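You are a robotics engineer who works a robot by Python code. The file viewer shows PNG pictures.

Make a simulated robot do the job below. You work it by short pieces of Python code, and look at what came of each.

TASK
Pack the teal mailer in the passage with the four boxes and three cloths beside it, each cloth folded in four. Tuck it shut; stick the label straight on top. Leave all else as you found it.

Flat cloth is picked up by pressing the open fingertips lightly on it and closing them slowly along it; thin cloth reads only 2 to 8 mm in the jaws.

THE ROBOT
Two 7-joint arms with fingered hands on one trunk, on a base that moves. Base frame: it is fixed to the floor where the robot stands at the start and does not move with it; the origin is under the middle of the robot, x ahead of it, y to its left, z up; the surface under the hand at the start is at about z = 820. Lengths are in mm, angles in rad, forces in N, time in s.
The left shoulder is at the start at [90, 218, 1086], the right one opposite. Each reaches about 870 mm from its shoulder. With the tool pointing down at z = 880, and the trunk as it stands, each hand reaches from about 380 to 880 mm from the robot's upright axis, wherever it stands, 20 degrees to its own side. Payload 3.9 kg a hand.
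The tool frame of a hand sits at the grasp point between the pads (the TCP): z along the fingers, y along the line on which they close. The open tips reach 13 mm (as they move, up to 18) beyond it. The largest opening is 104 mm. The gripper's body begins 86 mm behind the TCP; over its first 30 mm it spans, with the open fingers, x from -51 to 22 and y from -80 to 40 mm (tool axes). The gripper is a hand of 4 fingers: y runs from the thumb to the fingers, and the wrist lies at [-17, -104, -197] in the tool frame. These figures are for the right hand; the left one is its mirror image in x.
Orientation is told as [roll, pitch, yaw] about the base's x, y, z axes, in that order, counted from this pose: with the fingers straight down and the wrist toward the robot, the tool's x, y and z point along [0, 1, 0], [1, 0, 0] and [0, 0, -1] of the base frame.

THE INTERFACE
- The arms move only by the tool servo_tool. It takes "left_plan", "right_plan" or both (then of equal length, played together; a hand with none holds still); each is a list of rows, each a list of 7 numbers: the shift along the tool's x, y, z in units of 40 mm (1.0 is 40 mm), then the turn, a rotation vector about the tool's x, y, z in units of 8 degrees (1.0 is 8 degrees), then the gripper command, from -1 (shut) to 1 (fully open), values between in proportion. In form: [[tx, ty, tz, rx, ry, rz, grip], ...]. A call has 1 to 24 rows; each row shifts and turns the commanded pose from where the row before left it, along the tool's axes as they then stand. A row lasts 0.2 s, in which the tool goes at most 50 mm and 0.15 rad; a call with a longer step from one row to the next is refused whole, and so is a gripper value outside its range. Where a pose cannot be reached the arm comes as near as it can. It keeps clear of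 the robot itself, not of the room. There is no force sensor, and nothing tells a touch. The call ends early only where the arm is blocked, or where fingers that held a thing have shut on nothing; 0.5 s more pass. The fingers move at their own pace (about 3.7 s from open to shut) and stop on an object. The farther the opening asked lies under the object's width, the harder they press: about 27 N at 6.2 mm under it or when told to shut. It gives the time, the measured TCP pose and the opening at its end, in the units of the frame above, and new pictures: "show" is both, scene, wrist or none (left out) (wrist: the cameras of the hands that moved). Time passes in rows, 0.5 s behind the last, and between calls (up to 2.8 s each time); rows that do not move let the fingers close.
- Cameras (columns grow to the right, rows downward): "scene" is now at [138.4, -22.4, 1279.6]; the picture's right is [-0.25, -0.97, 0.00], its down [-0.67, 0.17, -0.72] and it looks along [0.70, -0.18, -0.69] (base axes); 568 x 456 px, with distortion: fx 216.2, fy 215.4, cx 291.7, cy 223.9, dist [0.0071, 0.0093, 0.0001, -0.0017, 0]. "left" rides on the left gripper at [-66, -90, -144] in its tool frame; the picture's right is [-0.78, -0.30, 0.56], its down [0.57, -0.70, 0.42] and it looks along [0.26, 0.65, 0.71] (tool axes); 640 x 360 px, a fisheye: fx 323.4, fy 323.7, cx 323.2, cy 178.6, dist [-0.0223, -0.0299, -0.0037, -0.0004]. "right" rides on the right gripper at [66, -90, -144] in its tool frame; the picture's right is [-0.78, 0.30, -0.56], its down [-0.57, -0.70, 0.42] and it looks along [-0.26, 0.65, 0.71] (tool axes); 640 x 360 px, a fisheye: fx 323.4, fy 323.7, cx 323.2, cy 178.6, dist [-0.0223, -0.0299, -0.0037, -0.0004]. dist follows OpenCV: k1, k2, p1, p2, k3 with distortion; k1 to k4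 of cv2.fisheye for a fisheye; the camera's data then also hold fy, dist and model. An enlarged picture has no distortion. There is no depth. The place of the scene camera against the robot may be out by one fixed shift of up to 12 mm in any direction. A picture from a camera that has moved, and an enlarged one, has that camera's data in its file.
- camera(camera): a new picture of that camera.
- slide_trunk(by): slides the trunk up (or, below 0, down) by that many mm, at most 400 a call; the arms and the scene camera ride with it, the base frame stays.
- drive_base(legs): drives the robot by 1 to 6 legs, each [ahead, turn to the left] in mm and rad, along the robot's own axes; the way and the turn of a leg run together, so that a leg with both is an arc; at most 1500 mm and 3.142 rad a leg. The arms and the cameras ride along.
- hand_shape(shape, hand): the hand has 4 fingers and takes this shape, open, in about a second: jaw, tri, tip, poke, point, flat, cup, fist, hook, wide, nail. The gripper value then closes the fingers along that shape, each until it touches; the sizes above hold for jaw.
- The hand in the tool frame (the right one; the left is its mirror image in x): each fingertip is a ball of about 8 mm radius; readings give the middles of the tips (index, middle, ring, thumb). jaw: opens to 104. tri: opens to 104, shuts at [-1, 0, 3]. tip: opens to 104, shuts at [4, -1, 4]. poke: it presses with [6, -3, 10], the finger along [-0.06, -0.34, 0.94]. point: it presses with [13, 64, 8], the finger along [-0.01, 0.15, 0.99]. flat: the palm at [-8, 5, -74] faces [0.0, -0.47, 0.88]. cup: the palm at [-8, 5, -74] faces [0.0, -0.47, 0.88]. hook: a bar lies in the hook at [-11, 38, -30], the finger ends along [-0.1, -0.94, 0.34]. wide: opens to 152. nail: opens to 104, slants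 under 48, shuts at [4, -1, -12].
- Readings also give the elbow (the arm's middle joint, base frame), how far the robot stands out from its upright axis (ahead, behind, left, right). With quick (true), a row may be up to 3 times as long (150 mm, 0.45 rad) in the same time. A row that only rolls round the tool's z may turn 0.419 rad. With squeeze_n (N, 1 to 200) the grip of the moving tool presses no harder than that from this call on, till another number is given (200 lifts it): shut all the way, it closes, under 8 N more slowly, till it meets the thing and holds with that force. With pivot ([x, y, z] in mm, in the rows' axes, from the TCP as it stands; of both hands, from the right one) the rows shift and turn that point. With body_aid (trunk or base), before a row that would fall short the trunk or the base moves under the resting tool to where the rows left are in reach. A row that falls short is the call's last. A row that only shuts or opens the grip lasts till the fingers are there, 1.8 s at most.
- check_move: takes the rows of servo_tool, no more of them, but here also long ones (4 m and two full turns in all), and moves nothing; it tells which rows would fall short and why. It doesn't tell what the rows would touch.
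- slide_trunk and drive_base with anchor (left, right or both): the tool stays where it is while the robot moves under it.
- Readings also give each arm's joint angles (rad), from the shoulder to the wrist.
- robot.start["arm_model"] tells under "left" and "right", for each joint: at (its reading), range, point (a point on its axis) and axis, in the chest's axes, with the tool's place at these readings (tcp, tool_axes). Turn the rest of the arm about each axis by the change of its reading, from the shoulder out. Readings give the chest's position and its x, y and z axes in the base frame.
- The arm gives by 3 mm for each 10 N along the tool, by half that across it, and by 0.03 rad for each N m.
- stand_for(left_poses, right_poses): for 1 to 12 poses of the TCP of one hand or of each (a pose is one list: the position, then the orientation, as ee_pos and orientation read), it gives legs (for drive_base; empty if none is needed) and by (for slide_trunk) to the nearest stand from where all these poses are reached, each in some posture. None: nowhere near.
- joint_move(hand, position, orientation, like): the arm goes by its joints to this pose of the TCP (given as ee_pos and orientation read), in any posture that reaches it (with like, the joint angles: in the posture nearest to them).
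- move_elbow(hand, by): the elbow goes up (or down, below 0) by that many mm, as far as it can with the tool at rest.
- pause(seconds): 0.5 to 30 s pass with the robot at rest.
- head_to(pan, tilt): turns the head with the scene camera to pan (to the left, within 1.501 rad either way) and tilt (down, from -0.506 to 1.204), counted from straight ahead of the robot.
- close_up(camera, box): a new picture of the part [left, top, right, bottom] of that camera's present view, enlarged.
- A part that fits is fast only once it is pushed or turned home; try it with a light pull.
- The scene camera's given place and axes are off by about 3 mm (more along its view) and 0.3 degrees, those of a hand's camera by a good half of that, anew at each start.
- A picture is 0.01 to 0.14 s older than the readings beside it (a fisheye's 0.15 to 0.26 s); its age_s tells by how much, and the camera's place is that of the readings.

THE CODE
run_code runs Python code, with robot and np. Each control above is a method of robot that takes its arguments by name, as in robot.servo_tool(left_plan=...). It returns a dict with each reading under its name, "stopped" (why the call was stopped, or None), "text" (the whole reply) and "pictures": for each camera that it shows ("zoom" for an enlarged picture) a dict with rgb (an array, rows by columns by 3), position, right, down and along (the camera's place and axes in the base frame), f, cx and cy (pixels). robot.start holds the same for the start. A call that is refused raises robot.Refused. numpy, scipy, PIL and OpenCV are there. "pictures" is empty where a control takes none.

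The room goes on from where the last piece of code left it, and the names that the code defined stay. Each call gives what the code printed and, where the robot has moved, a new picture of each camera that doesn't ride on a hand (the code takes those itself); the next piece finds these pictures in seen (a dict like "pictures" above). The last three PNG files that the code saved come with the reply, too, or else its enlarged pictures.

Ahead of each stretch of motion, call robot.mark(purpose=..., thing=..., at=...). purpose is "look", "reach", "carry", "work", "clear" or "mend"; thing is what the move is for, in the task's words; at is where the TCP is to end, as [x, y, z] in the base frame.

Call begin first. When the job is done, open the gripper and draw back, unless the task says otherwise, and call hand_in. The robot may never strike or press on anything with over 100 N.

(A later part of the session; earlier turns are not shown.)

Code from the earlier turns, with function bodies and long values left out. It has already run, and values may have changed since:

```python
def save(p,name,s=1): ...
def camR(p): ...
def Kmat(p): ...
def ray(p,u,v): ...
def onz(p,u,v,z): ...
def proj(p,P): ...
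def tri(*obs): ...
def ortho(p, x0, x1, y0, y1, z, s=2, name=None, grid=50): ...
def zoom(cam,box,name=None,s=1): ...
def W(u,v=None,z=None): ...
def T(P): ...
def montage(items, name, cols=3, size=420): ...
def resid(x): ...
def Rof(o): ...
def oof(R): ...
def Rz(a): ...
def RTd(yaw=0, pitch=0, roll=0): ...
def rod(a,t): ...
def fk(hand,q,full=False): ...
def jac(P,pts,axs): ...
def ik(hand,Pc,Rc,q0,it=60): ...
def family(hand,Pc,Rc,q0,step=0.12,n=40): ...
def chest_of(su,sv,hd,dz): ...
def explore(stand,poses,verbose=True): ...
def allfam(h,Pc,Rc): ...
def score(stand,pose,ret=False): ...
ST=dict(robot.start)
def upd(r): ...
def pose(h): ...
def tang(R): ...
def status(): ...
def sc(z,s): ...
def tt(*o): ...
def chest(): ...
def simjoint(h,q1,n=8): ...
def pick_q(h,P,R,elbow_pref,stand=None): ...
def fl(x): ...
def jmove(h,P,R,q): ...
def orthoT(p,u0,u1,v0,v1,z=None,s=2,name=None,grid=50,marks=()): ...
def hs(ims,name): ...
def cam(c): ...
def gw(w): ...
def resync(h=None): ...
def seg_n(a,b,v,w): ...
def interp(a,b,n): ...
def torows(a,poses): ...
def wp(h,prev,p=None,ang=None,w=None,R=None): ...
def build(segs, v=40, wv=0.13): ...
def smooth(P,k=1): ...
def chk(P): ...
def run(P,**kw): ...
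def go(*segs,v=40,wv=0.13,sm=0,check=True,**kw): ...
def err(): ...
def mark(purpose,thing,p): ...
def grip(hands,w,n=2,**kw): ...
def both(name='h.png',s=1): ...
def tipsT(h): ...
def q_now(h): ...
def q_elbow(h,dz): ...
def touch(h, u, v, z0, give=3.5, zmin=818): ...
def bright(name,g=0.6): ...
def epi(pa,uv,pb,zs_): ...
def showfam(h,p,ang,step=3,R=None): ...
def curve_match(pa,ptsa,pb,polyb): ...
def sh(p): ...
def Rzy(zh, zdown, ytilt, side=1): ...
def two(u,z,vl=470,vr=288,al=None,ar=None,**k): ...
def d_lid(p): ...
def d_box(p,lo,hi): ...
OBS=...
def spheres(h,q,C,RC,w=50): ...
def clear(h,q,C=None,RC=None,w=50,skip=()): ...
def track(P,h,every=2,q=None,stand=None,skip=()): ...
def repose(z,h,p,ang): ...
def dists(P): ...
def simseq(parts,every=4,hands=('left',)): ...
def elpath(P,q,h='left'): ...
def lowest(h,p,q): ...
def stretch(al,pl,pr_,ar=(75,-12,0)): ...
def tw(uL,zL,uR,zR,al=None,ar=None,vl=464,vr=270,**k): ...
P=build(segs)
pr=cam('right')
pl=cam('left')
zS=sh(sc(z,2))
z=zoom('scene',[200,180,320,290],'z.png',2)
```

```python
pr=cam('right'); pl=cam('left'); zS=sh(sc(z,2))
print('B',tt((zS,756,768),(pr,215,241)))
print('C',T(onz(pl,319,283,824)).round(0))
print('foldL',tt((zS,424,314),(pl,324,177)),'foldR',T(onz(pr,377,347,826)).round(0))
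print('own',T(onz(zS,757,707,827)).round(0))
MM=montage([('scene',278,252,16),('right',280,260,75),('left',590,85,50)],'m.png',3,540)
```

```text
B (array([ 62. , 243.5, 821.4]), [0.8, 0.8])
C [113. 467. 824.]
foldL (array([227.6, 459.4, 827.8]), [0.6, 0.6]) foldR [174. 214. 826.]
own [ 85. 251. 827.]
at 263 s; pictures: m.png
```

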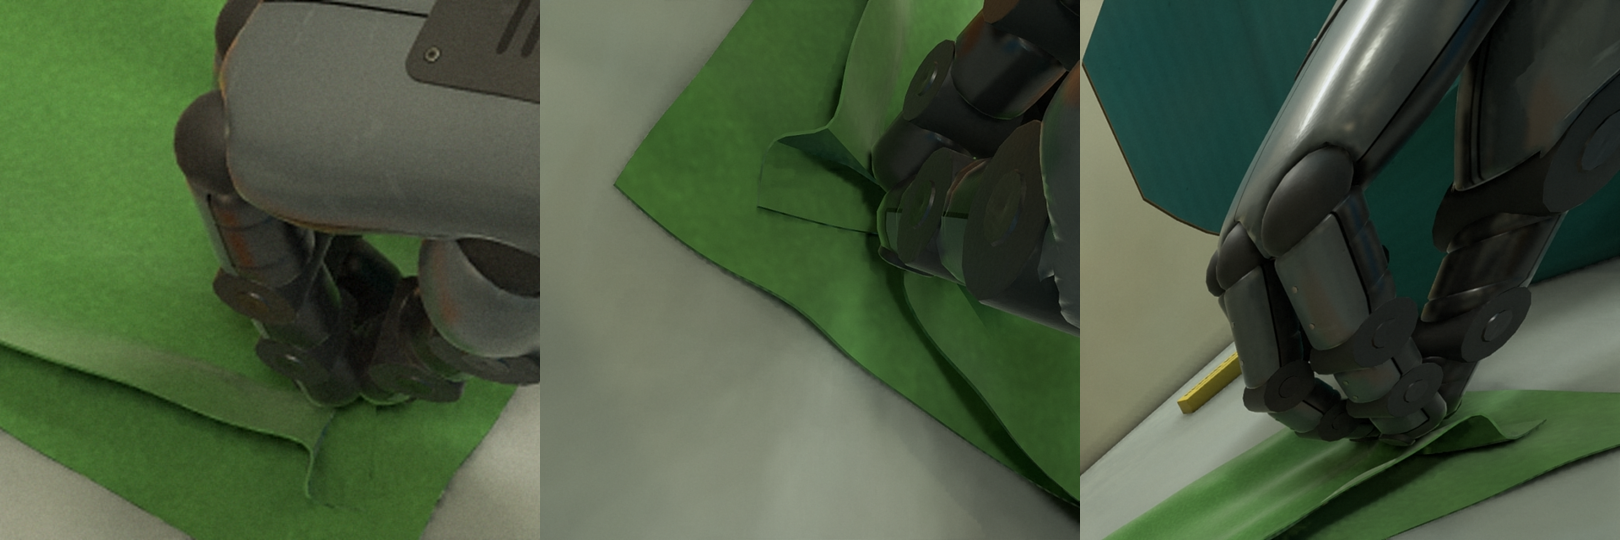

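```python
mark('work','green cloth',(92,262,842))
go(dict(right=dict(p=(103,261,847),ang=(80,-8,0)),n=2),dict(right=dict(p=(92,262,842),ang=(78,-8,0)),n=2),v=10)
status(); err()
z=zoom('scene',[200,180,320,290],'z.png',2); MM=montage([('scene',276,255,16),('right',280,260,75),('left',590,95,50)],'m.png',3,540)
```

```text
t 264.0 stopped None
left T [126.7 451.7 834.2] ypr [  0.  -26.1   3. ] grip 0.0 jaw elbow [-389.  455. 1046.] q [-0.21  0.56 -0.48  1.74 -0.36 -0.26  0.79]
right T [ 91.2 261.5 841.6] ypr [77.8 -7.9 -0.3] grip 0.0 tri elbow [ -36. -197. 1064.] q [ 0.33  0.6  -1.08  1.9   0.46 -0.72  0.15]
base [-316.   91.] 16.9 chest z 1296.8 out [560.0, 240.0, 440.0, 430.0]
left meas-cmd [-0.3 -0.3  4.2] rot [-0.02 -0.07 -0.  ] w 0.0 tips [[-6.5, 4.3, 4.5], [11.8, 1.9, 4.9], [29.1, 0.7, -0.5], [1.0, -8.4, 3.2]]
right meas-cmd [-0.8 -0.5 -0.4] rot [-0.16 -0.31 -0.23] w 0.0 tips [[6.5, 1.8, 4.5], [-11.1, 1.6, 4.5], [-29.0, -4.3, -64.7], [-0.2, -7.5, 3.0]]
at 264 s; pictures: scene, z.png, m.png
```

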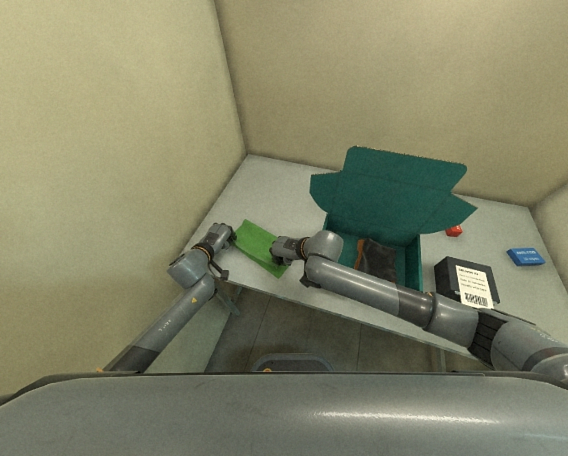

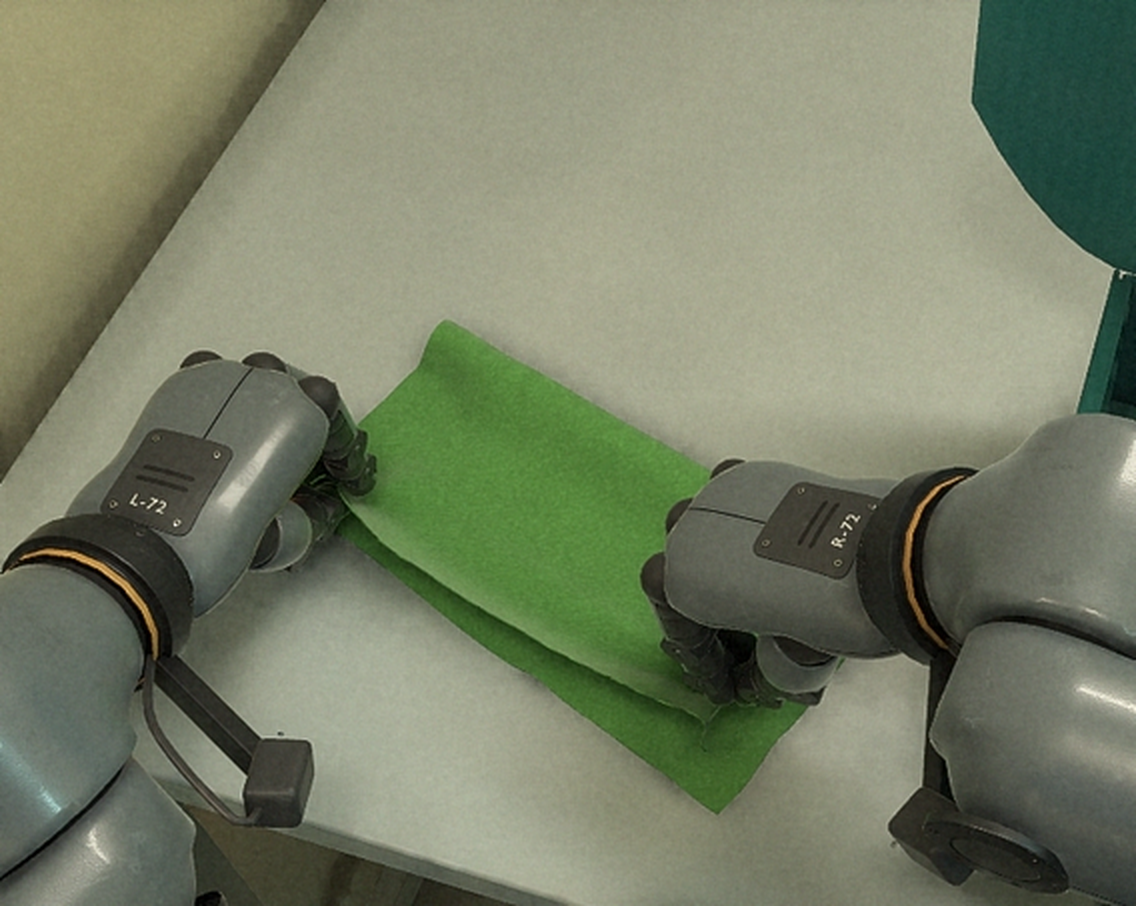

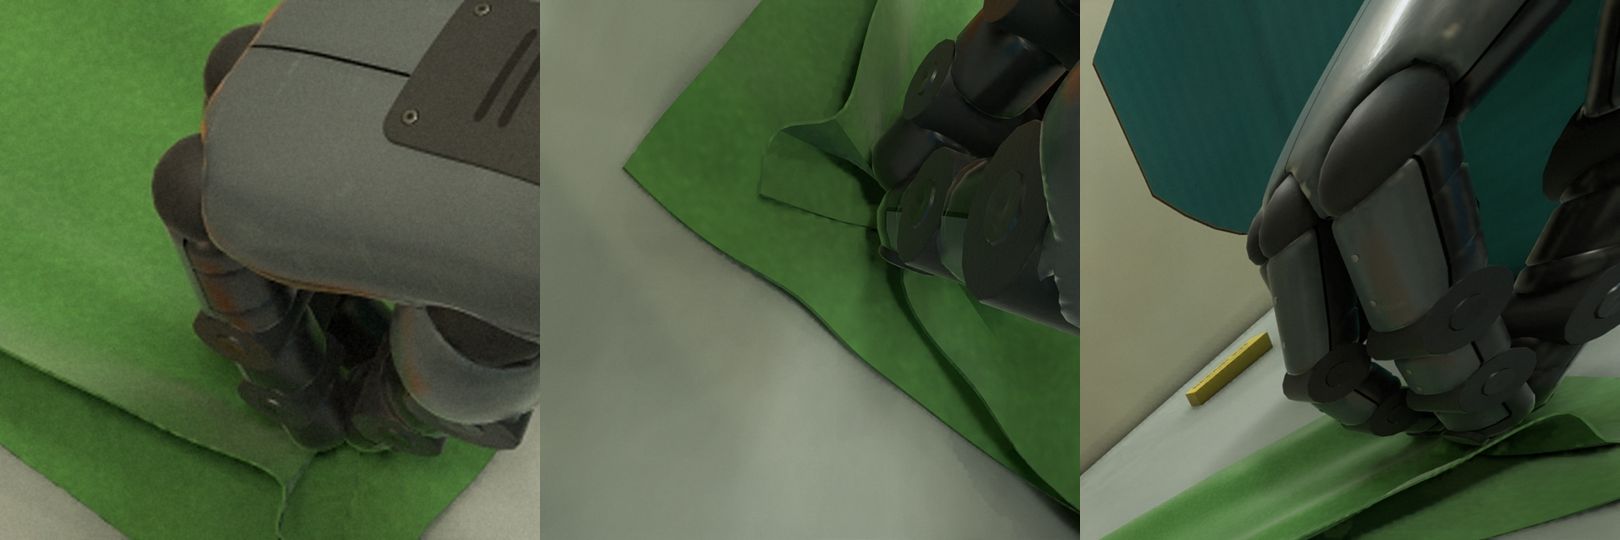

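```python
mark('clear','green cloth',(40,505,960))
go(dict(left=dict(p=(125,452,841),w=14),right=dict(p=(92,261,839.5),w=14),n=2),
   dict(left=dict(p=(122,452,846),w=30),right=dict(p=(92,260,840),w=34),n=3),dict(left={},right={},n=1))
segs=[dict(left=dict(p=(108,456,885)),right=dict(p=(95,265,880),w=36),n=2),
      dict(left=dict(p=(40,500,960),ang=(0,-15,0)),right=dict(p=(131,340,895),ang=(73,-3,0)))]
P=build(segs,v=30); smooth(P,1); track(P,'left',10); track(P,'right',10); c=chk(P); print(c)
if c=='every row is in reach': run(P)
status(); err()
z=zoom('scene',[200,180,320,290],'z.png',2); both('h.png')
```

```text
l 0  tcp [115 454 866] wr [-65 460 997] el [-405  475 1062] m 0.64 j 4 q4 1.9 (65, 'upper', 'wallL')
l 5  tcp [ 40 500 960] wr [-112  517 1123] el [-441  578 1218] m 0.23 j 4 q4 2.3 (-38, 'upper', 'wallL')
worst (-38, 'upper', 'wallL', 5)
r 0  tcp [ 94 262 860] wr [  83  131 1040] el [ -30 -199 1069] m 0.56 j 4 q4 2.0 (34, 'thumb', 'mailerL')
r 5  tcp [131 340 895] wr [ 114  226 1086] el [   9 -109 1074] m 0.78 j 4 q4 1.7 (97, 'fore', 'mailerF')
worst (34, 'thumb', 'mailerL', 0)
every row is in reach
STOPPED stopped in row 6 (left hand): the arm was blocked; the commanded pose is now the measured one
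time: 267.5
left_ee_pos: [621.2, 351.2, 933.9]
left_orientation: [0.01, -0.334, -0.131]
left_grip_width: 28.8
left_shape: jaw
left_fingertips: [[-9.4, 22.1, 5.0], [10.7, 23.0, 4.0], [30.8, 23.4, 0.0], [0.2, -23.3, 2.5]]
left_joint angles: [-0.34, 1.105, -0.407, 2.185, 0.005, -0.454, 0.899]
left_elbow: [137.8, 488.1, 1160.0]
right_ee_pos: [652.7, 177.0, 889.1]
right_orientation: [0.0, -0.087, 1.171]
right_grip_width: 36.0
right_shape: tri
right_fingertips: [[9.9, 24.9, 3.9], [-11.2, 25.7, 4.2], [-29.9, -7.6, -54.2], [0.0, -25.2, 2.9]]
right_joint angles: [0.51, 0.468, -1.068, 1.831, 0.494, -0.9
t 267.5 stopped stopped in row 6 (left hand): the arm was blocked; the commanded pose is now the measured one
left T [ 64.1 482.5 933.9] ypr [ -0.1 -19.1   0.6] grip 28.8 jaw elbow [-433.  556. 1160.] q [-0.34  1.1  -0.41  2.18  0.   -0.45  0.9 ]
right T [117.8 313.8 889.1] ypr [74.5 -5.   0. ] grip 36.0 tri elbow [ 1.000e+00 -1.410e+02  1.071e+03] q [ 0.51  0.47 -1.07  1.83  0.49 -0.91  0.26]
base [-316.   91.] 16.7 chest z 1296.5 out [530.0, 240.0, 550.0, 380.0]
left meas-cmd [0. 0. 0.] rot [0. 0. 0.] w 28.8 tips [[-9.4, 22.1, 5.0], [10.7, 23.0, 4.0], [30.8, 23.4, 0.0], [0.2, -23.3, 2.5]]
right meas-cmd [0. 0. 0.] rot [0. 0. 0.] w 36.0 tips [[9.9, 24.9, 3.9], [-11.2, 25.7, 4.2], [-29.9, -7.6, -54.2], [0.0, -25.2, 2.9]]
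at 268 s; pictures: scene, z.png, h.png
```

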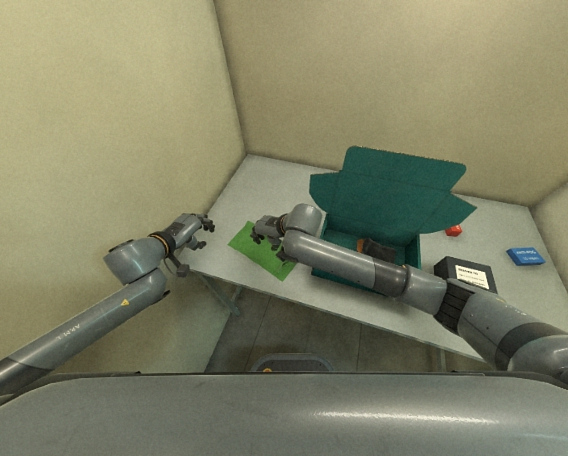

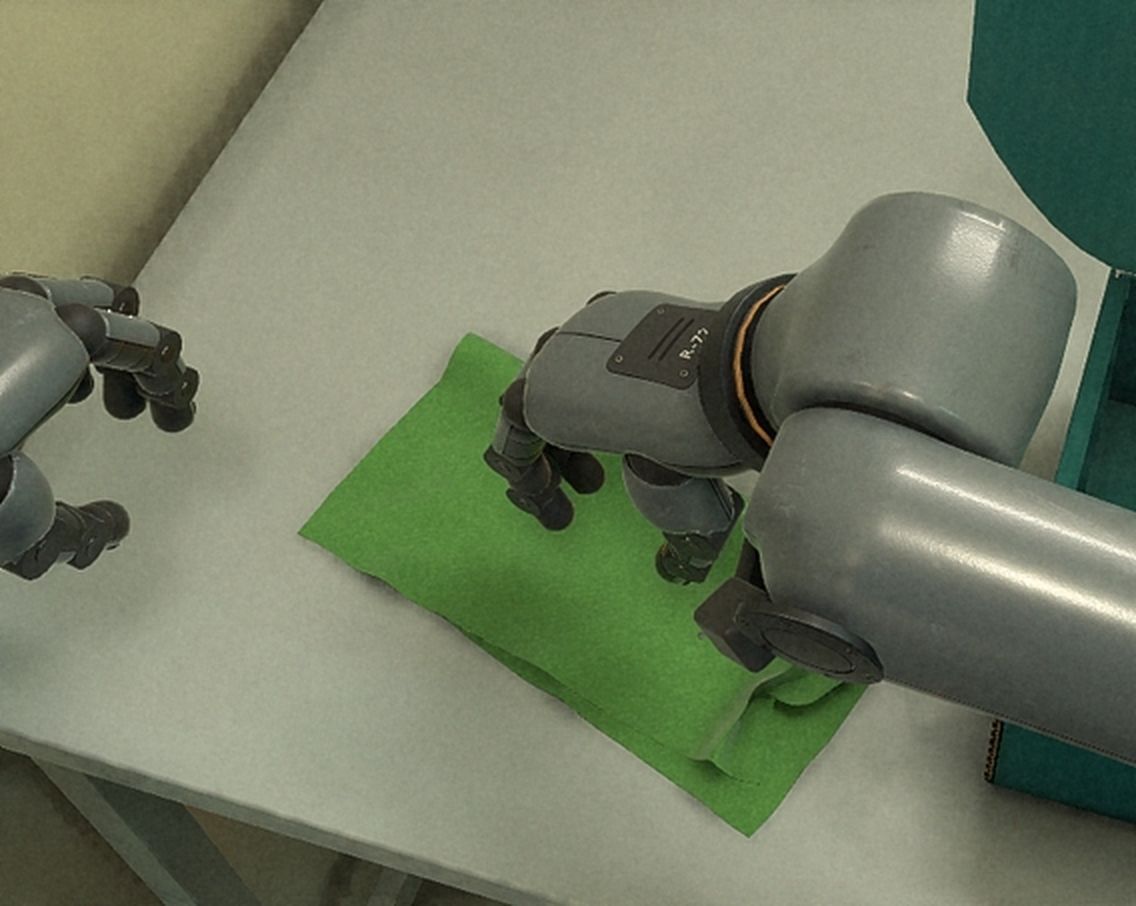

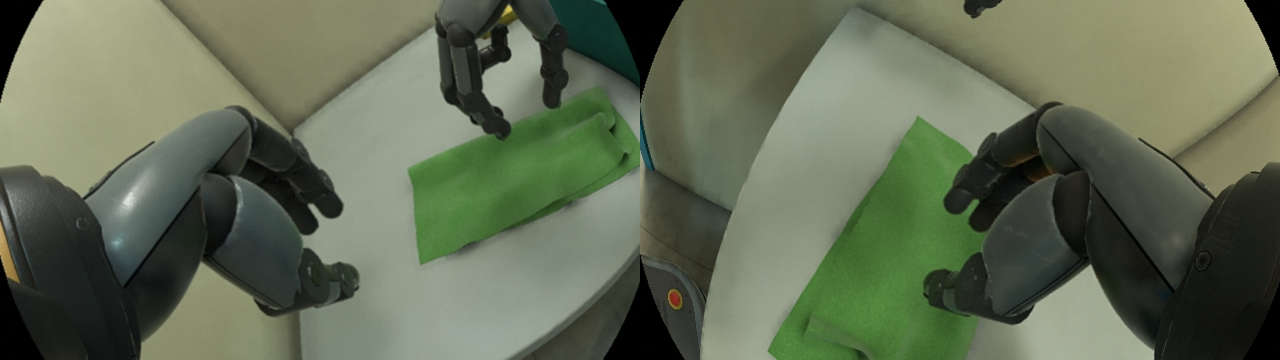

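```python
print(ST['r']['text'][-900:] if 'r' in ST else list(ST.keys()))
def worst(P,skip=(),q=None):
    out={}
    C,RC=chest()
    for h in P:
        qq=q_now(h) if q is None or h not in q else q[h]; w=(1e9,)
        for i,p in enumerate(P[h]):
            qq,ok=ik(h,RC.T@(p[0]-C),RC.T@p[1],qq,30); c=clear(h,qq,C,RC,(p[2]+1)*52,skip)
            if c[0]<w[0]: w=c+(i,)
        out[h]=w
    return out
def sgo(*segs,v=40,wv=0.13,sm=0,skip=(),lim=8,P=None,**kw):
    if P is None:
        P=build(segs,v,wv)
        if sm: smooth(P,sm)
    w=worst(P,skip); print('clear',w)
    if min(x[0] for x in w.values())<lim: raise RuntimeError('clearance')
    c=chk(P)
    if c!='every row is in reach': print('NOT RUN:',c); raise RuntimeError('reach')
    return run(P,**kw)
print(OBS)
mark('mend','left elbow off the wall',(64,482,934))
upd(robot.move_elbow(hand='left',by=-120)); resync(); status()
```

```text
['stopped', 'text', 'time', 'left_ee_pos', 'left_orientation', 'left_grip_width', 'left_shape', 'left_fingertips', 'left_joint angles', 'left_elbow', 'right_ee_pos', 'right_orientation', 'right_grip_width', 'right_shape', 'right_fingertips', 'right_joint angles', 'right_elbow', 'trunk travel left (down, up)', 'robot x, y, heading', 'stands out', 'chest position', 'chest axes', 'head pan, tilt', 'pictures', 'arm_model', "left joints allow a turn about the tool's z of", "right joints allow a turn about the tool's z of", 'stopped in row 6 (left hand)']
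{'lid': <function d_lid at 0x7f1691c2a5c0>, 'mailerF': <function <lambda> at 0x7f1691c2a980>, 'mailerB': <function <lambda> at 0x7f1691c2a2a0>, 'mailerL': <function <lambda> at 0x7f1691c29f80>, 'mailerR': <function <lambda> at 0x7f1691c2a840>, 'disp': <function <lambda> at 0x7f1691c2a200>, 'wallL': <function <lambda> at 0x7f1691c2a700>, 'wallR': <function <lambda> at 0x7f1691c296c0>, 'wallB': <function <lambda> at 0x7f1691c29b20>}
t 269.0 stopped None
left T [ 64.7 482.6 933.2] ypr [  0. -19.  -0.] grip 28.8 jaw elbow [-434.  410. 1044.] q [-0.4   0.43 -0.11  2.26  0.44 -0.8  -0.07]
right T [118.  314.3 887.5] ypr [74.6 -4.8  0.1] grip 36.0 tri elbow [ 1.000e+00 -1.410e+02  1.071e+03] q [ 0.51  0.47 -1.07  1.83  0.49 -0.91  0.26]
base [-316.   91.] 16.9 chest z 1296.1 out [530.0, 240.0, 400.0, 380.0]
at 269 s; pictures: scene
```

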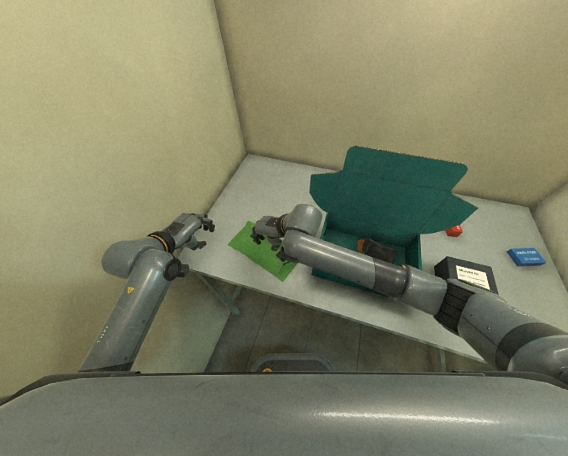

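```python
z=zoom('scene',[215,205,305,290]); zS=sh(z); pr=cam('right'); pl=cam('left')
zl=zoom('left',[390,60,640,280]); save(zl,'zl.png',2)
a=orthoT(zS,0,280,180,520,z=825,s=2.2); b=orthoT(zl,0,280,180,520,z=825,s=2.2)
hs([a,b],'o.png')
```

```text
at 269 s; pictures: zl.png, o.png
```

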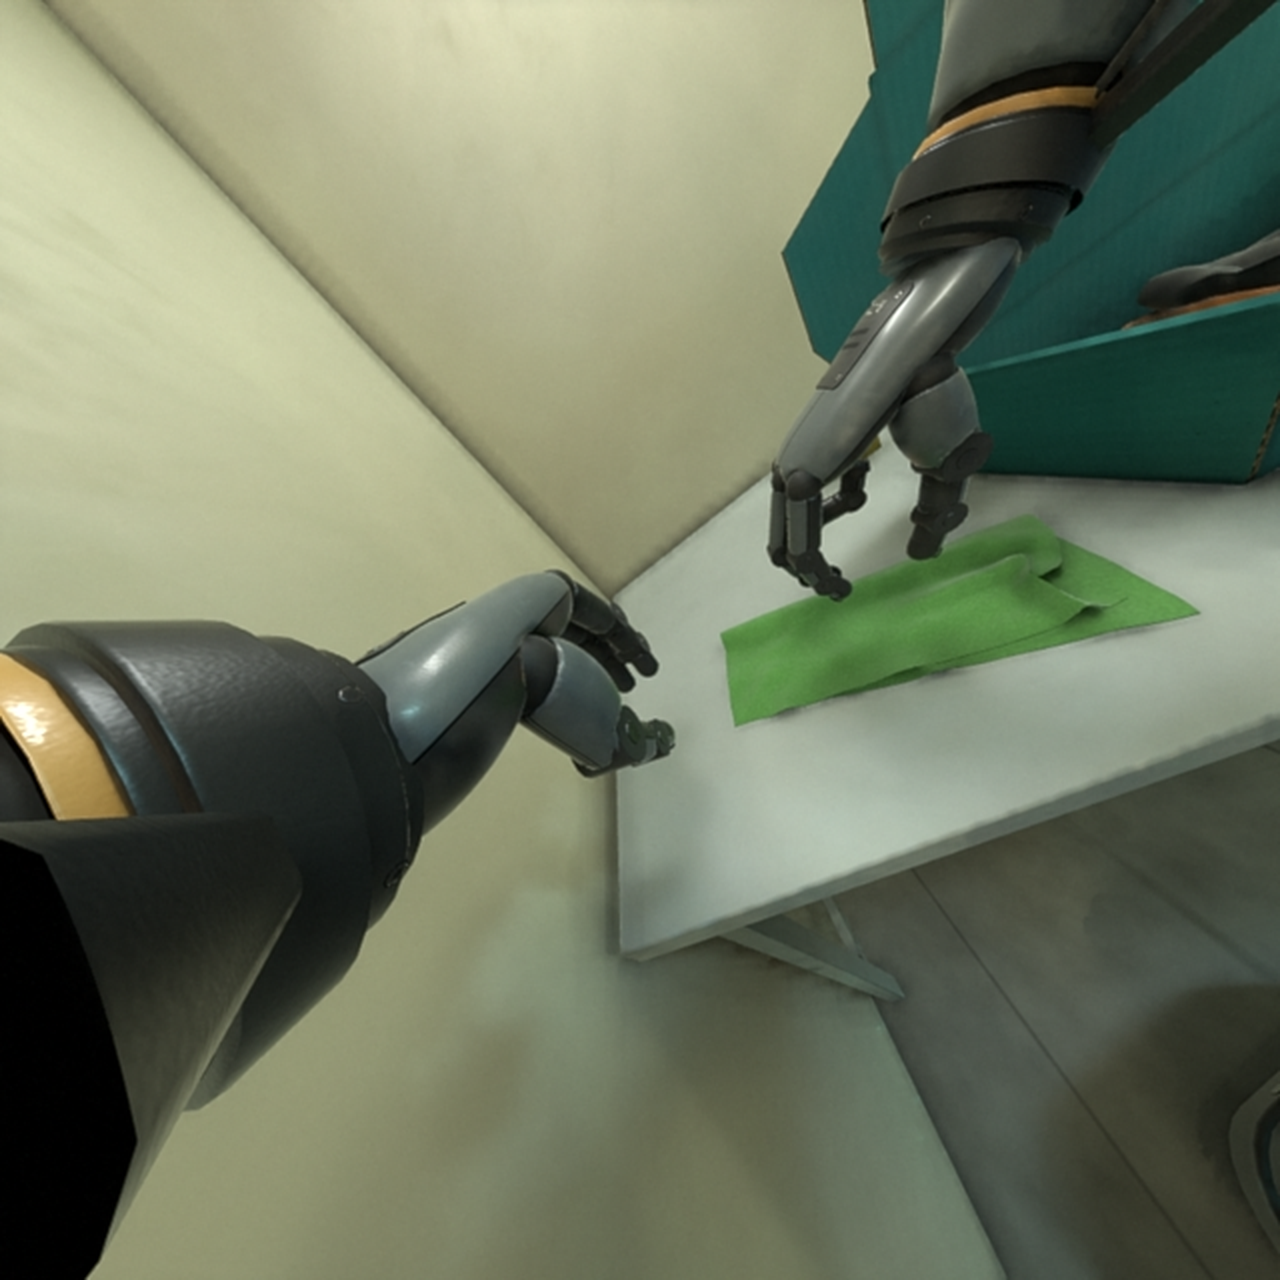

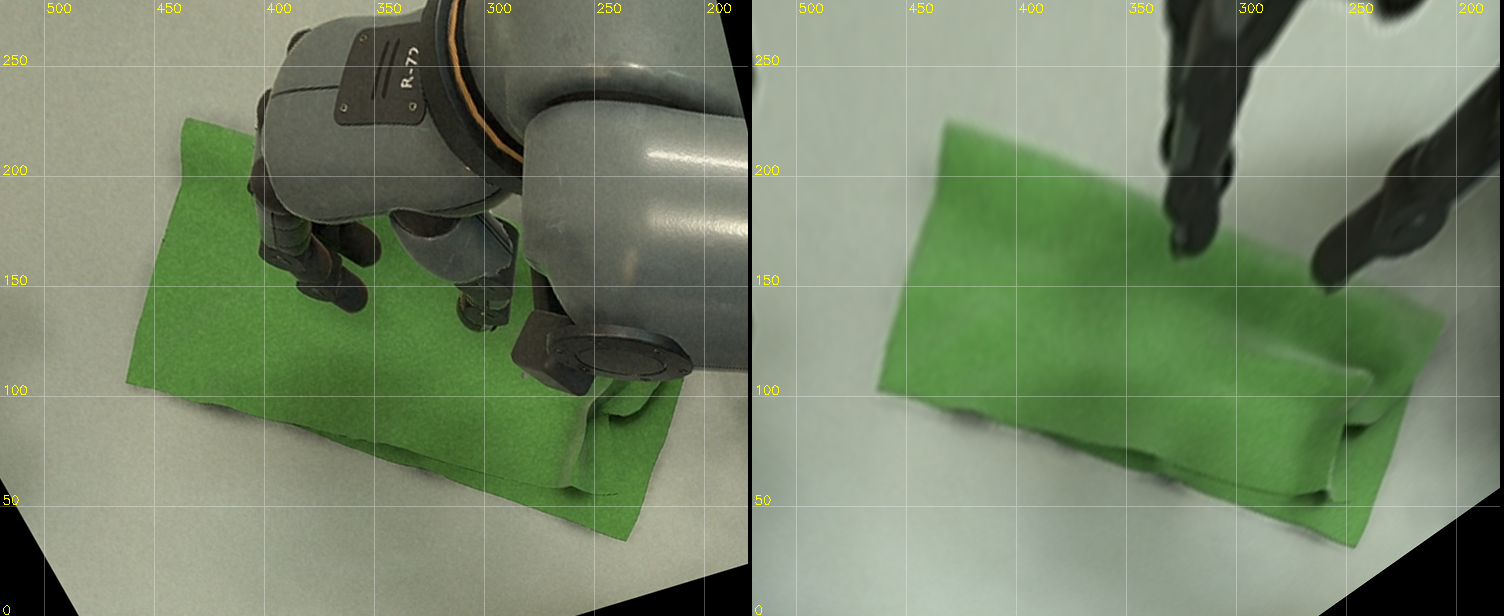

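```python
mark('reach','green cloth',(125,335,830))
sgo(dict(right=dict(p=(125,335,850),ang=(71,0,0),w=36)),v=25)
touch('right',125,335,830.5,give=3.5); err()
grip('right',0,n=3,squeeze_n=12); status(); err()
MM=montage([('scene',268,245,30),('right',290,250,90),('left',500,170,70)],'m.png',3,520)
```

```text
clear {'right': (82, 'fore', 'mailerF', 1)}
z 830.5 give 5.6
left meas-cmd [-0.6  0.4  0.4] rot [ 0.   -0.    0.11] w 28.8 tips [[-9.4, 22.1, 5.0], [10.7, 23.0, 4.0], [30.8, 23.4, 0.0], [0.2, -23.3, 2.5]]
right meas-cmd [-0.7  1.8  5.6] rot [ 0.22 -0.07  0.11] w 36.0 tips [[9.9, 24.9, 3.9], [-11.0, 24.2, 3.6], [-29.9, -7.6, -54.2], [-0.2, -26.1, 2.9]]
t 274.8 stopped None
left T [ 63.9 483.1 933.9] ypr [  0.1 -19.   -0. ] grip 28.8 jaw elbow [-434.  411. 1044.] q [-0.4   0.43 -0.11  2.26  0.44 -0.81 -0.06]
right T [123.8 337.2 836.4] ypr [71.2  0.1  0. ] grip 0.0 tri elbow [  -3.  -97. 1063.] q [ 0.55  0.32 -1.12  1.58  0.45 -0.9   0.3 ]
base [-316.   91.] 16.9 chest z 1296.4 out [550.0, 240.0, 400.0, 340.0]
left meas-cmd [-0.8  0.5  0.7] rot [ 0.   -0.    0.11] w 28.8 tips [[-9.4, 22.1, 5.0], [10.7, 23.0, 4.0], [30.8, 23.4, 0.0], [0.2, -23.3, 2.5]]
right meas-cmd [-1.2  2.2  5.9] rot [-0.11  0.04  0.17] w 0.0 tips [[7.4, 2.1, 3.5], [-11.1, 0.7, 3.9], [-30.1, -6.1, -61.4], [-0.3, -10.1, 2.7]]
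at 275 s; pictures: scene, m.png
```

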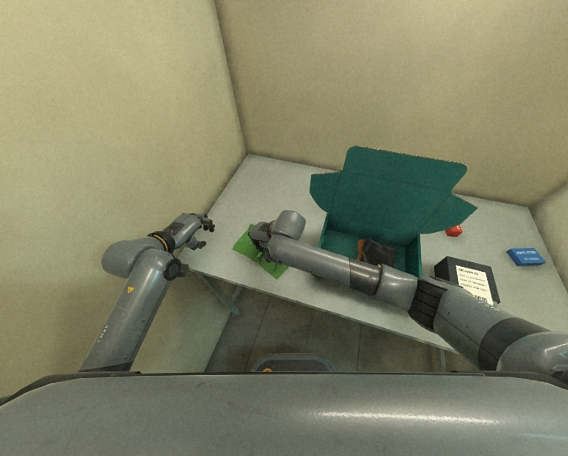

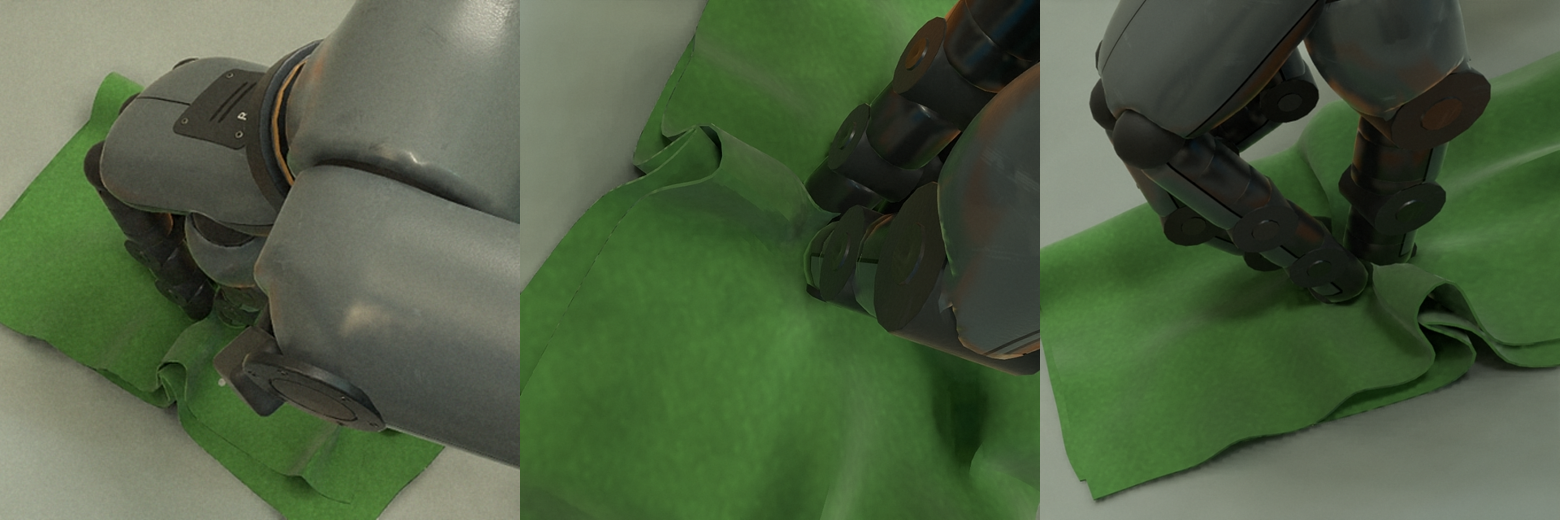

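```python
mark('work','green cloth',(135,330,985))
sgo(dict(right=dict(p=(124,336,860)),v=12),dict(right=dict(p=(135,330,985),ang=(80,0,0)),v=22))
status(); err()
both('h.png'); MM=montage([('scene',268,235,35),('right',250,260,100),('left',500,110,100)],'m.png',3,520)
```

```text
clear {'right': (74, 'palm', 'table', 0)}
t 277.1 stopped None
left T [ 64.4 483.4 933.3] ypr [  0.1 -18.9   0. ] grip 28.8 jaw elbow [-434.  411. 1044.] q [-0.4   0.43 -0.11  2.26  0.44 -0.81 -0.06]
right T [133.8 331.4 985.8] ypr [80.   0.1 -0.1] grip 0.0 tri elbow [  47. -107. 1109.] q [ 0.72  0.44 -0.95  1.88  0.76 -1.19  0.18]
base [-316.   91.] 16.9 chest z 1296.2 out [560.0, 240.0, 400.0, 360.0]
left meas-cmd [-0.3  0.9  0.1] rot [-0.    0.11  0.11] w 28.8 tips [[-9.4, 22.1, 5.0], [10.7, 23.0, 4.0], [30.8, 23.4, 0.0], [0.2, -23.3, 2.5]]
right meas-cmd [-1.2  1.4  0.8] rot [-0.13 -0.09 -0.01] w 0.0 tips [[6.8, 2.0, 3.8], [-11.1, 0.7, 3.9], [-29.9, -4.1, -64.4], [-1.5, -10.2, 3.1]]
at 278 s; pictures: scene, h.png, m.png
```

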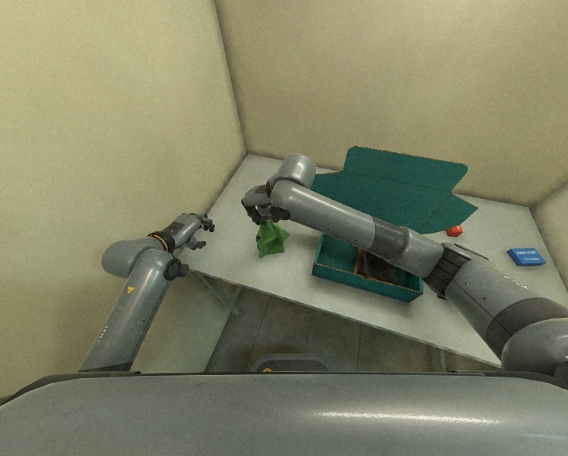

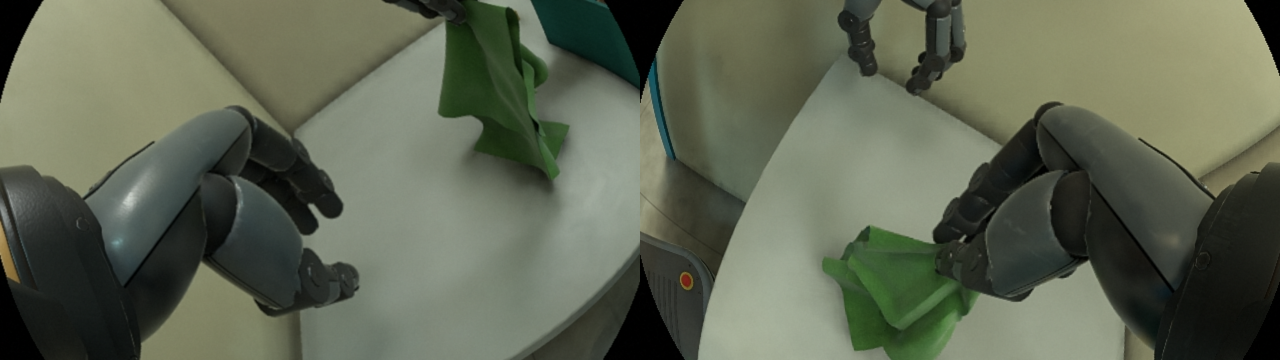

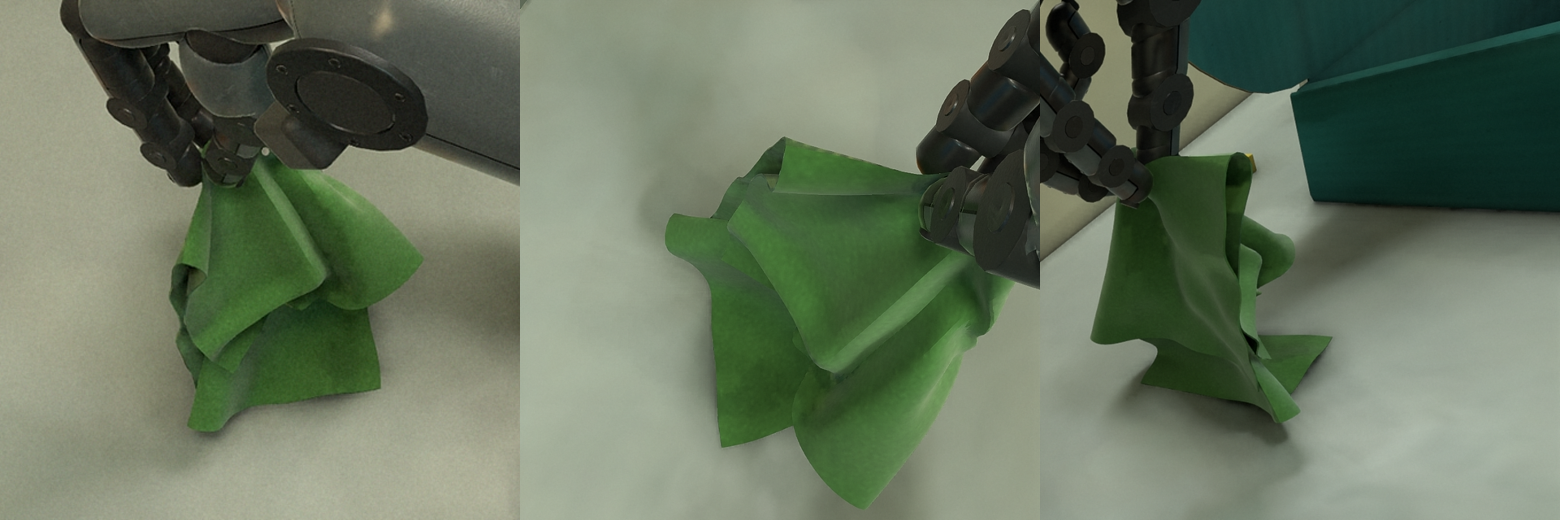

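```python
MM=montage([('scene',272,238,24),('right',255,290,80),('left',505,95,85)],'m.png',3,660)
```

```text
at 278 s; pictures: m.png
```

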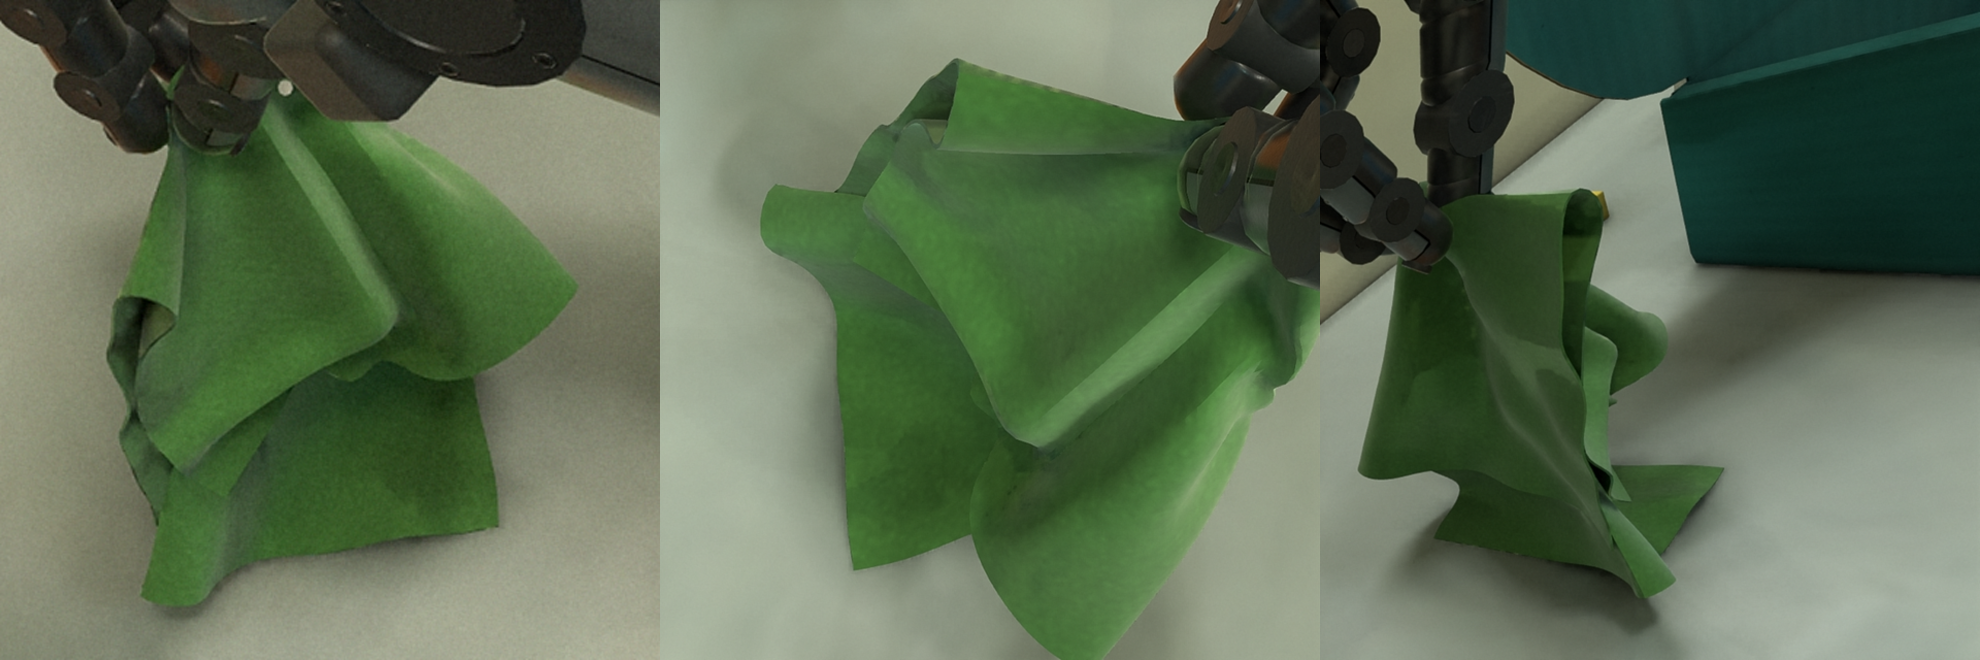

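```python
S_,R_,L_=sh(MM[0]),MM[1],MM[2]
print('B corner',tt((S_,498,526),(R_,854,570),(L_,1724,467)))
print('lower mid',tt((S_,142,597),(R_,775,186),(L_,1645,597)))
print('lower mid2',tt((S_,205,597),(R_,765,245),(L_,1675,580)))
print('top ridge end',tt((S_,120,297),(R_,958,60),(L_,1580,190)))
print('right fold tip',tt((S_,577,287),(L_,1664,325)))
print('left far corner on table',T(onz(L_,1435,540,824)).round(0))
print('pleat end',tt((S_,393,330),(R_,1035,445),(L_,1615,345)))
print('own corner?',tt((S_,180,471),(L_,1612,490)),tt((S_,225,495),(L_,1630,498)))
```

```text
B corner (array([140. , 263.9, 812.7]), [2.1, 1.8, 1.0])
lower mid (array([ 83.2, 335.9, 839.9]), [1.4, 1.9, 0.8])
lower mid2 (array([ 88.3, 323.1, 834.7]), [2.9, 2.4, 1.2])
top ridge end (array([ 85.4, 322.8, 975.4]), [2.1, 0.4, 1.8])
right fold tip (array([175.9, 253.4, 868.3]), [6.1, 6.1])
left far corner on table [185. 363. 824.]
pleat end (array([144.2, 288.4, 892. ]), [1.8, 1.8, 1.8])
own corner? (array([100.2, 328. , 875.9]), [1.8, 1.8]) (array([104.8, 320.4, 862.3]), [0.9, 0.9])
at 278 s; pictures: none, as the robot has not moved
```

```python
mark('mend','green cloth',(190,335,1085))
sgo(dict(right=dict(p=(150,332,1040),ang=(72,-4,0)),v=20),dict(right=dict(p=(190,335,1085),ang=(60,-10,0)),v=15),sm=1)
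status(); err()
both('h.png'); MM=montage([('scene',268,215,32),('right',240,280,80),('left',480,70,70)],'m.png',3,620)
```

```text
clear {'right': (113, 'barrel', 'lid', 0)}
t 279.5 stopped None
left T [ 64.3 483.4 933.3] ypr [  0.1 -18.9   0. ] grip 28.8 jaw elbow [-434.  411. 1044.] q [-0.4   0.43 -0.11  2.26  0.44 -0.81 -0.06]
right T [ 189.7  336.4 1085.2] ypr [60.  -9.7 -0.1] grip 0.0 tri elbow [  58. -101. 1121.] q [ 0.77  0.44 -0.83  1.96  0.56 -1.26  0.51]
base [-316.   91.] 16.9 chest z 1295.5 out [600.0, 240.0, 400.0, 360.0]
left meas-cmd [-0.4  0.9  0.1] rot [-0.    0.11  0.11] w 28.8 tips [[-9.4, 22.1, 5.0], [10.7, 23.0, 4.0], [30.8, 23.4, 0.0], [0.2, -23.3, 2.5]]
right meas-cmd [-0.3  1.4  0.2] rot [-0.33  0.06 -0.02] w 0.0 tips [[6.8, 2.0, 3.8], [-10.6, 1.7, 2.7], [-29.9, -4.1, -64.4], [-1.5, -10.2, 3.1]]
at 281 s; pictures: scene, h.png, m.png
```

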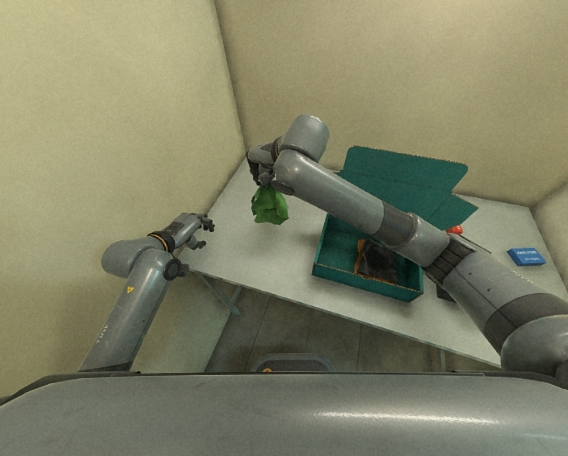

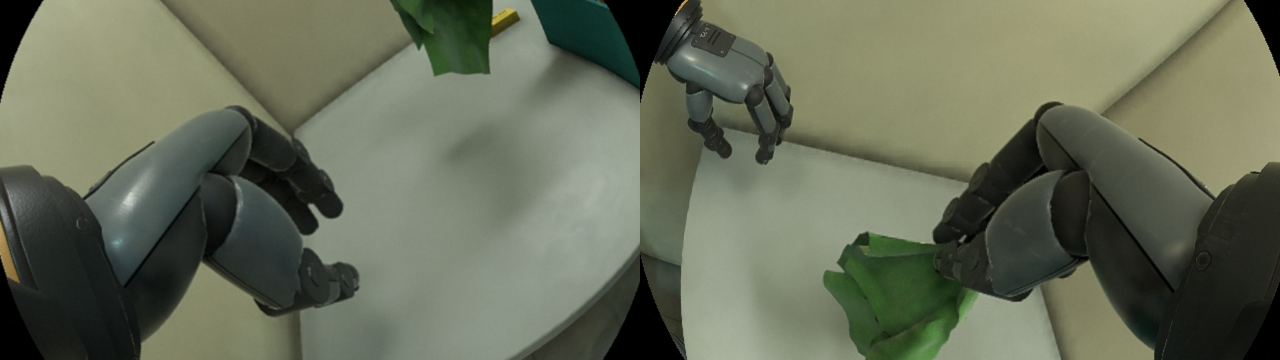

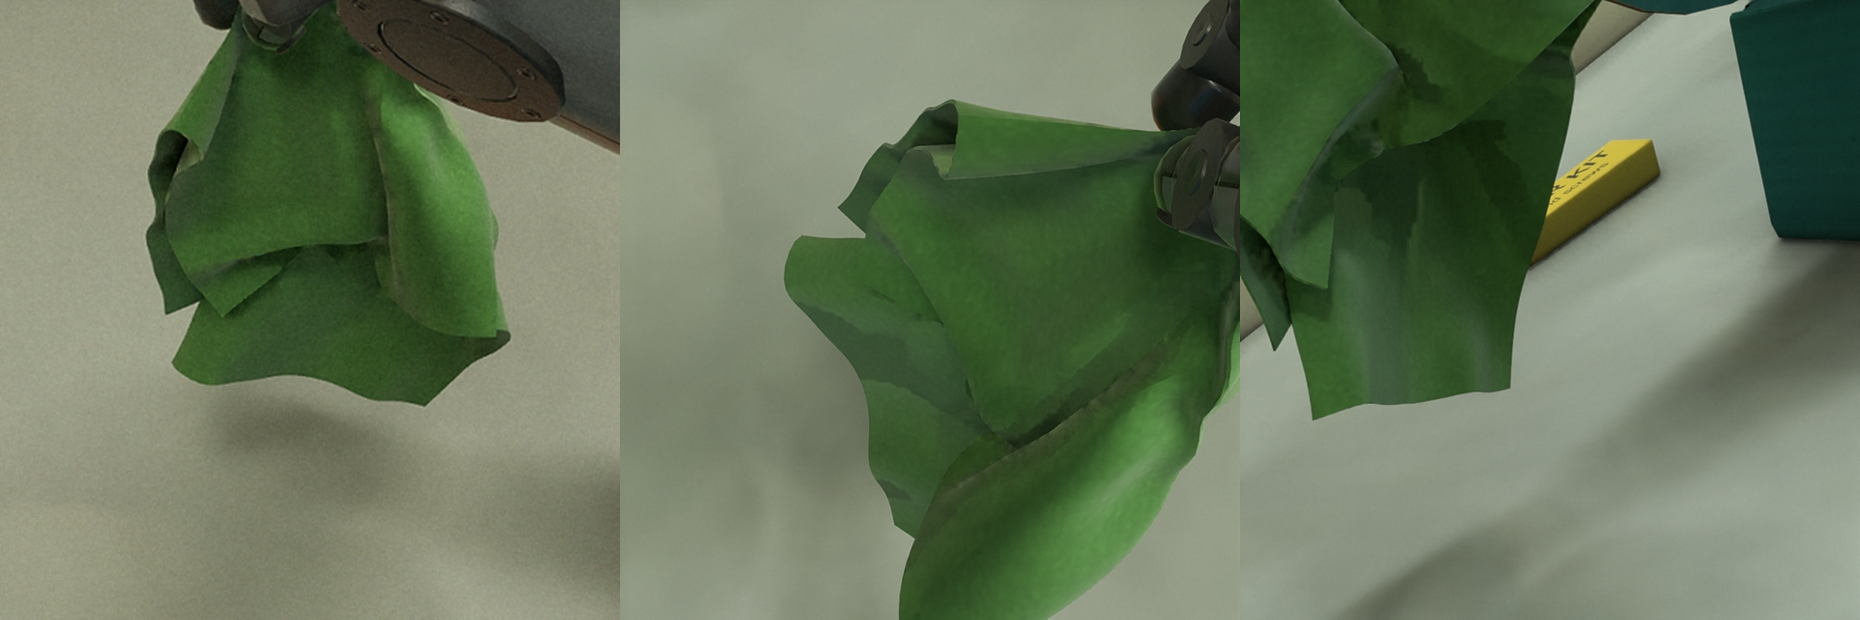

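```python
S_,R_,L_=sh(MM[0]),MM[1],MM[2]
print('A',tt((S_,165,315),(R_,838,208),(L_,1274,351)))
print('D',tt((S_,222,316),(L_,1328,288)))
print('B',tt((S_,425,406),(R_,895,524),(L_,1510,388)))
print('apex',tt((S_,172,363),(R_,802,236),(L_,1313,420)))
print('ridge end',tt((S_,163,132),(R_,952,100)))
print('B side',tt((S_,510,335),(L_,1573,62)))
print('A near edge'); curve_match(R_,[(850,192),(866,170),(885,145),(910,125),(930,108)],S_,[(165,315),(160,285),(150,260),(147,232),(157,215),(148,180),(155,150),(163,132)])
print('A side edge'); curve_match(R_,[(848,217),(860,229)],S_,[(165,315),(185,307),(203,298)])
print('lower edge'); curve_match(R_,[(784,275),(810,315),(858,365),(868,440),(880,490)],S_,[(172,363),(200,383),(240,381),(285,375),(330,382),(370,398),(425,406)])
print('B side edge'); curve_match(L_,[(1511,350),(1516,310),(1530,265),(1548,200),(1565,130)],S_,[(425,406),(450,380),(475,360),(510,340),(510,330),(497,240)])
```

```text
A (array([161.4, 368.5, 954.7]), [2.6, 1.2, 1.4])
D (array([164.5, 349.2, 958.4]), [2.3, 2.3])
B (array([206.1, 298.9, 872.9]), [2.8, 1.4, 1.8])
apex (array([159.2, 368.9, 931.6]), [2.5, 1.2, 1.3])
ridge end (array([ 138.3,  340.8, 1075.7]), [0.4, 0.4])
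B side (array([188. , 262.1, 954.9]), [0.2, 0.2])
A near edge
(850, 192) [159. 367. 967.] [0.0, 0.0]
(866, 170) [157. 366. 986.] [0.0, 0.0]
(885, 145) [ 154.  364. 1004.] [0.0, 0.0]
(910, 125) [ 148.  355. 1035.] [0.0, 0.0]
(930, 108) [ 149.  356. 1042.] [0.0, 0.0]
A side edge
(848, 217) [158. 359. 970.] [0.0, 0.0]
(860, 229) [160. 356. 972.] [0.0, 0.0]
lower edge
(784, 275) [151. 355. 941.] [0.1, 0.1]
(810, 315) [160. 346. 933.] [0.1, 0.1]
(858, 365) [180. 336. 914.] [0.1, 0.1]
(868, 440) [186. 318. 904.] [0.1, 0.1]
(880, 490) [194. 305. 893.] [0.1, 0.1]
B side edge
(1511, 350) [198. 297. 888.] [0.3, 0.3]
(1516, 310) [196. 292. 900.] [0.0, 0.0]
(1530, 265) [188. 288. 914.] [0.0, 0.0]
(1548, 200) [180. 282. 930.] [0.0, 0.0]
(1565, 130) [176. 275. 945.] [0.0, 0.0]
at 281 s; pictures: none, as the robot has not moved
```

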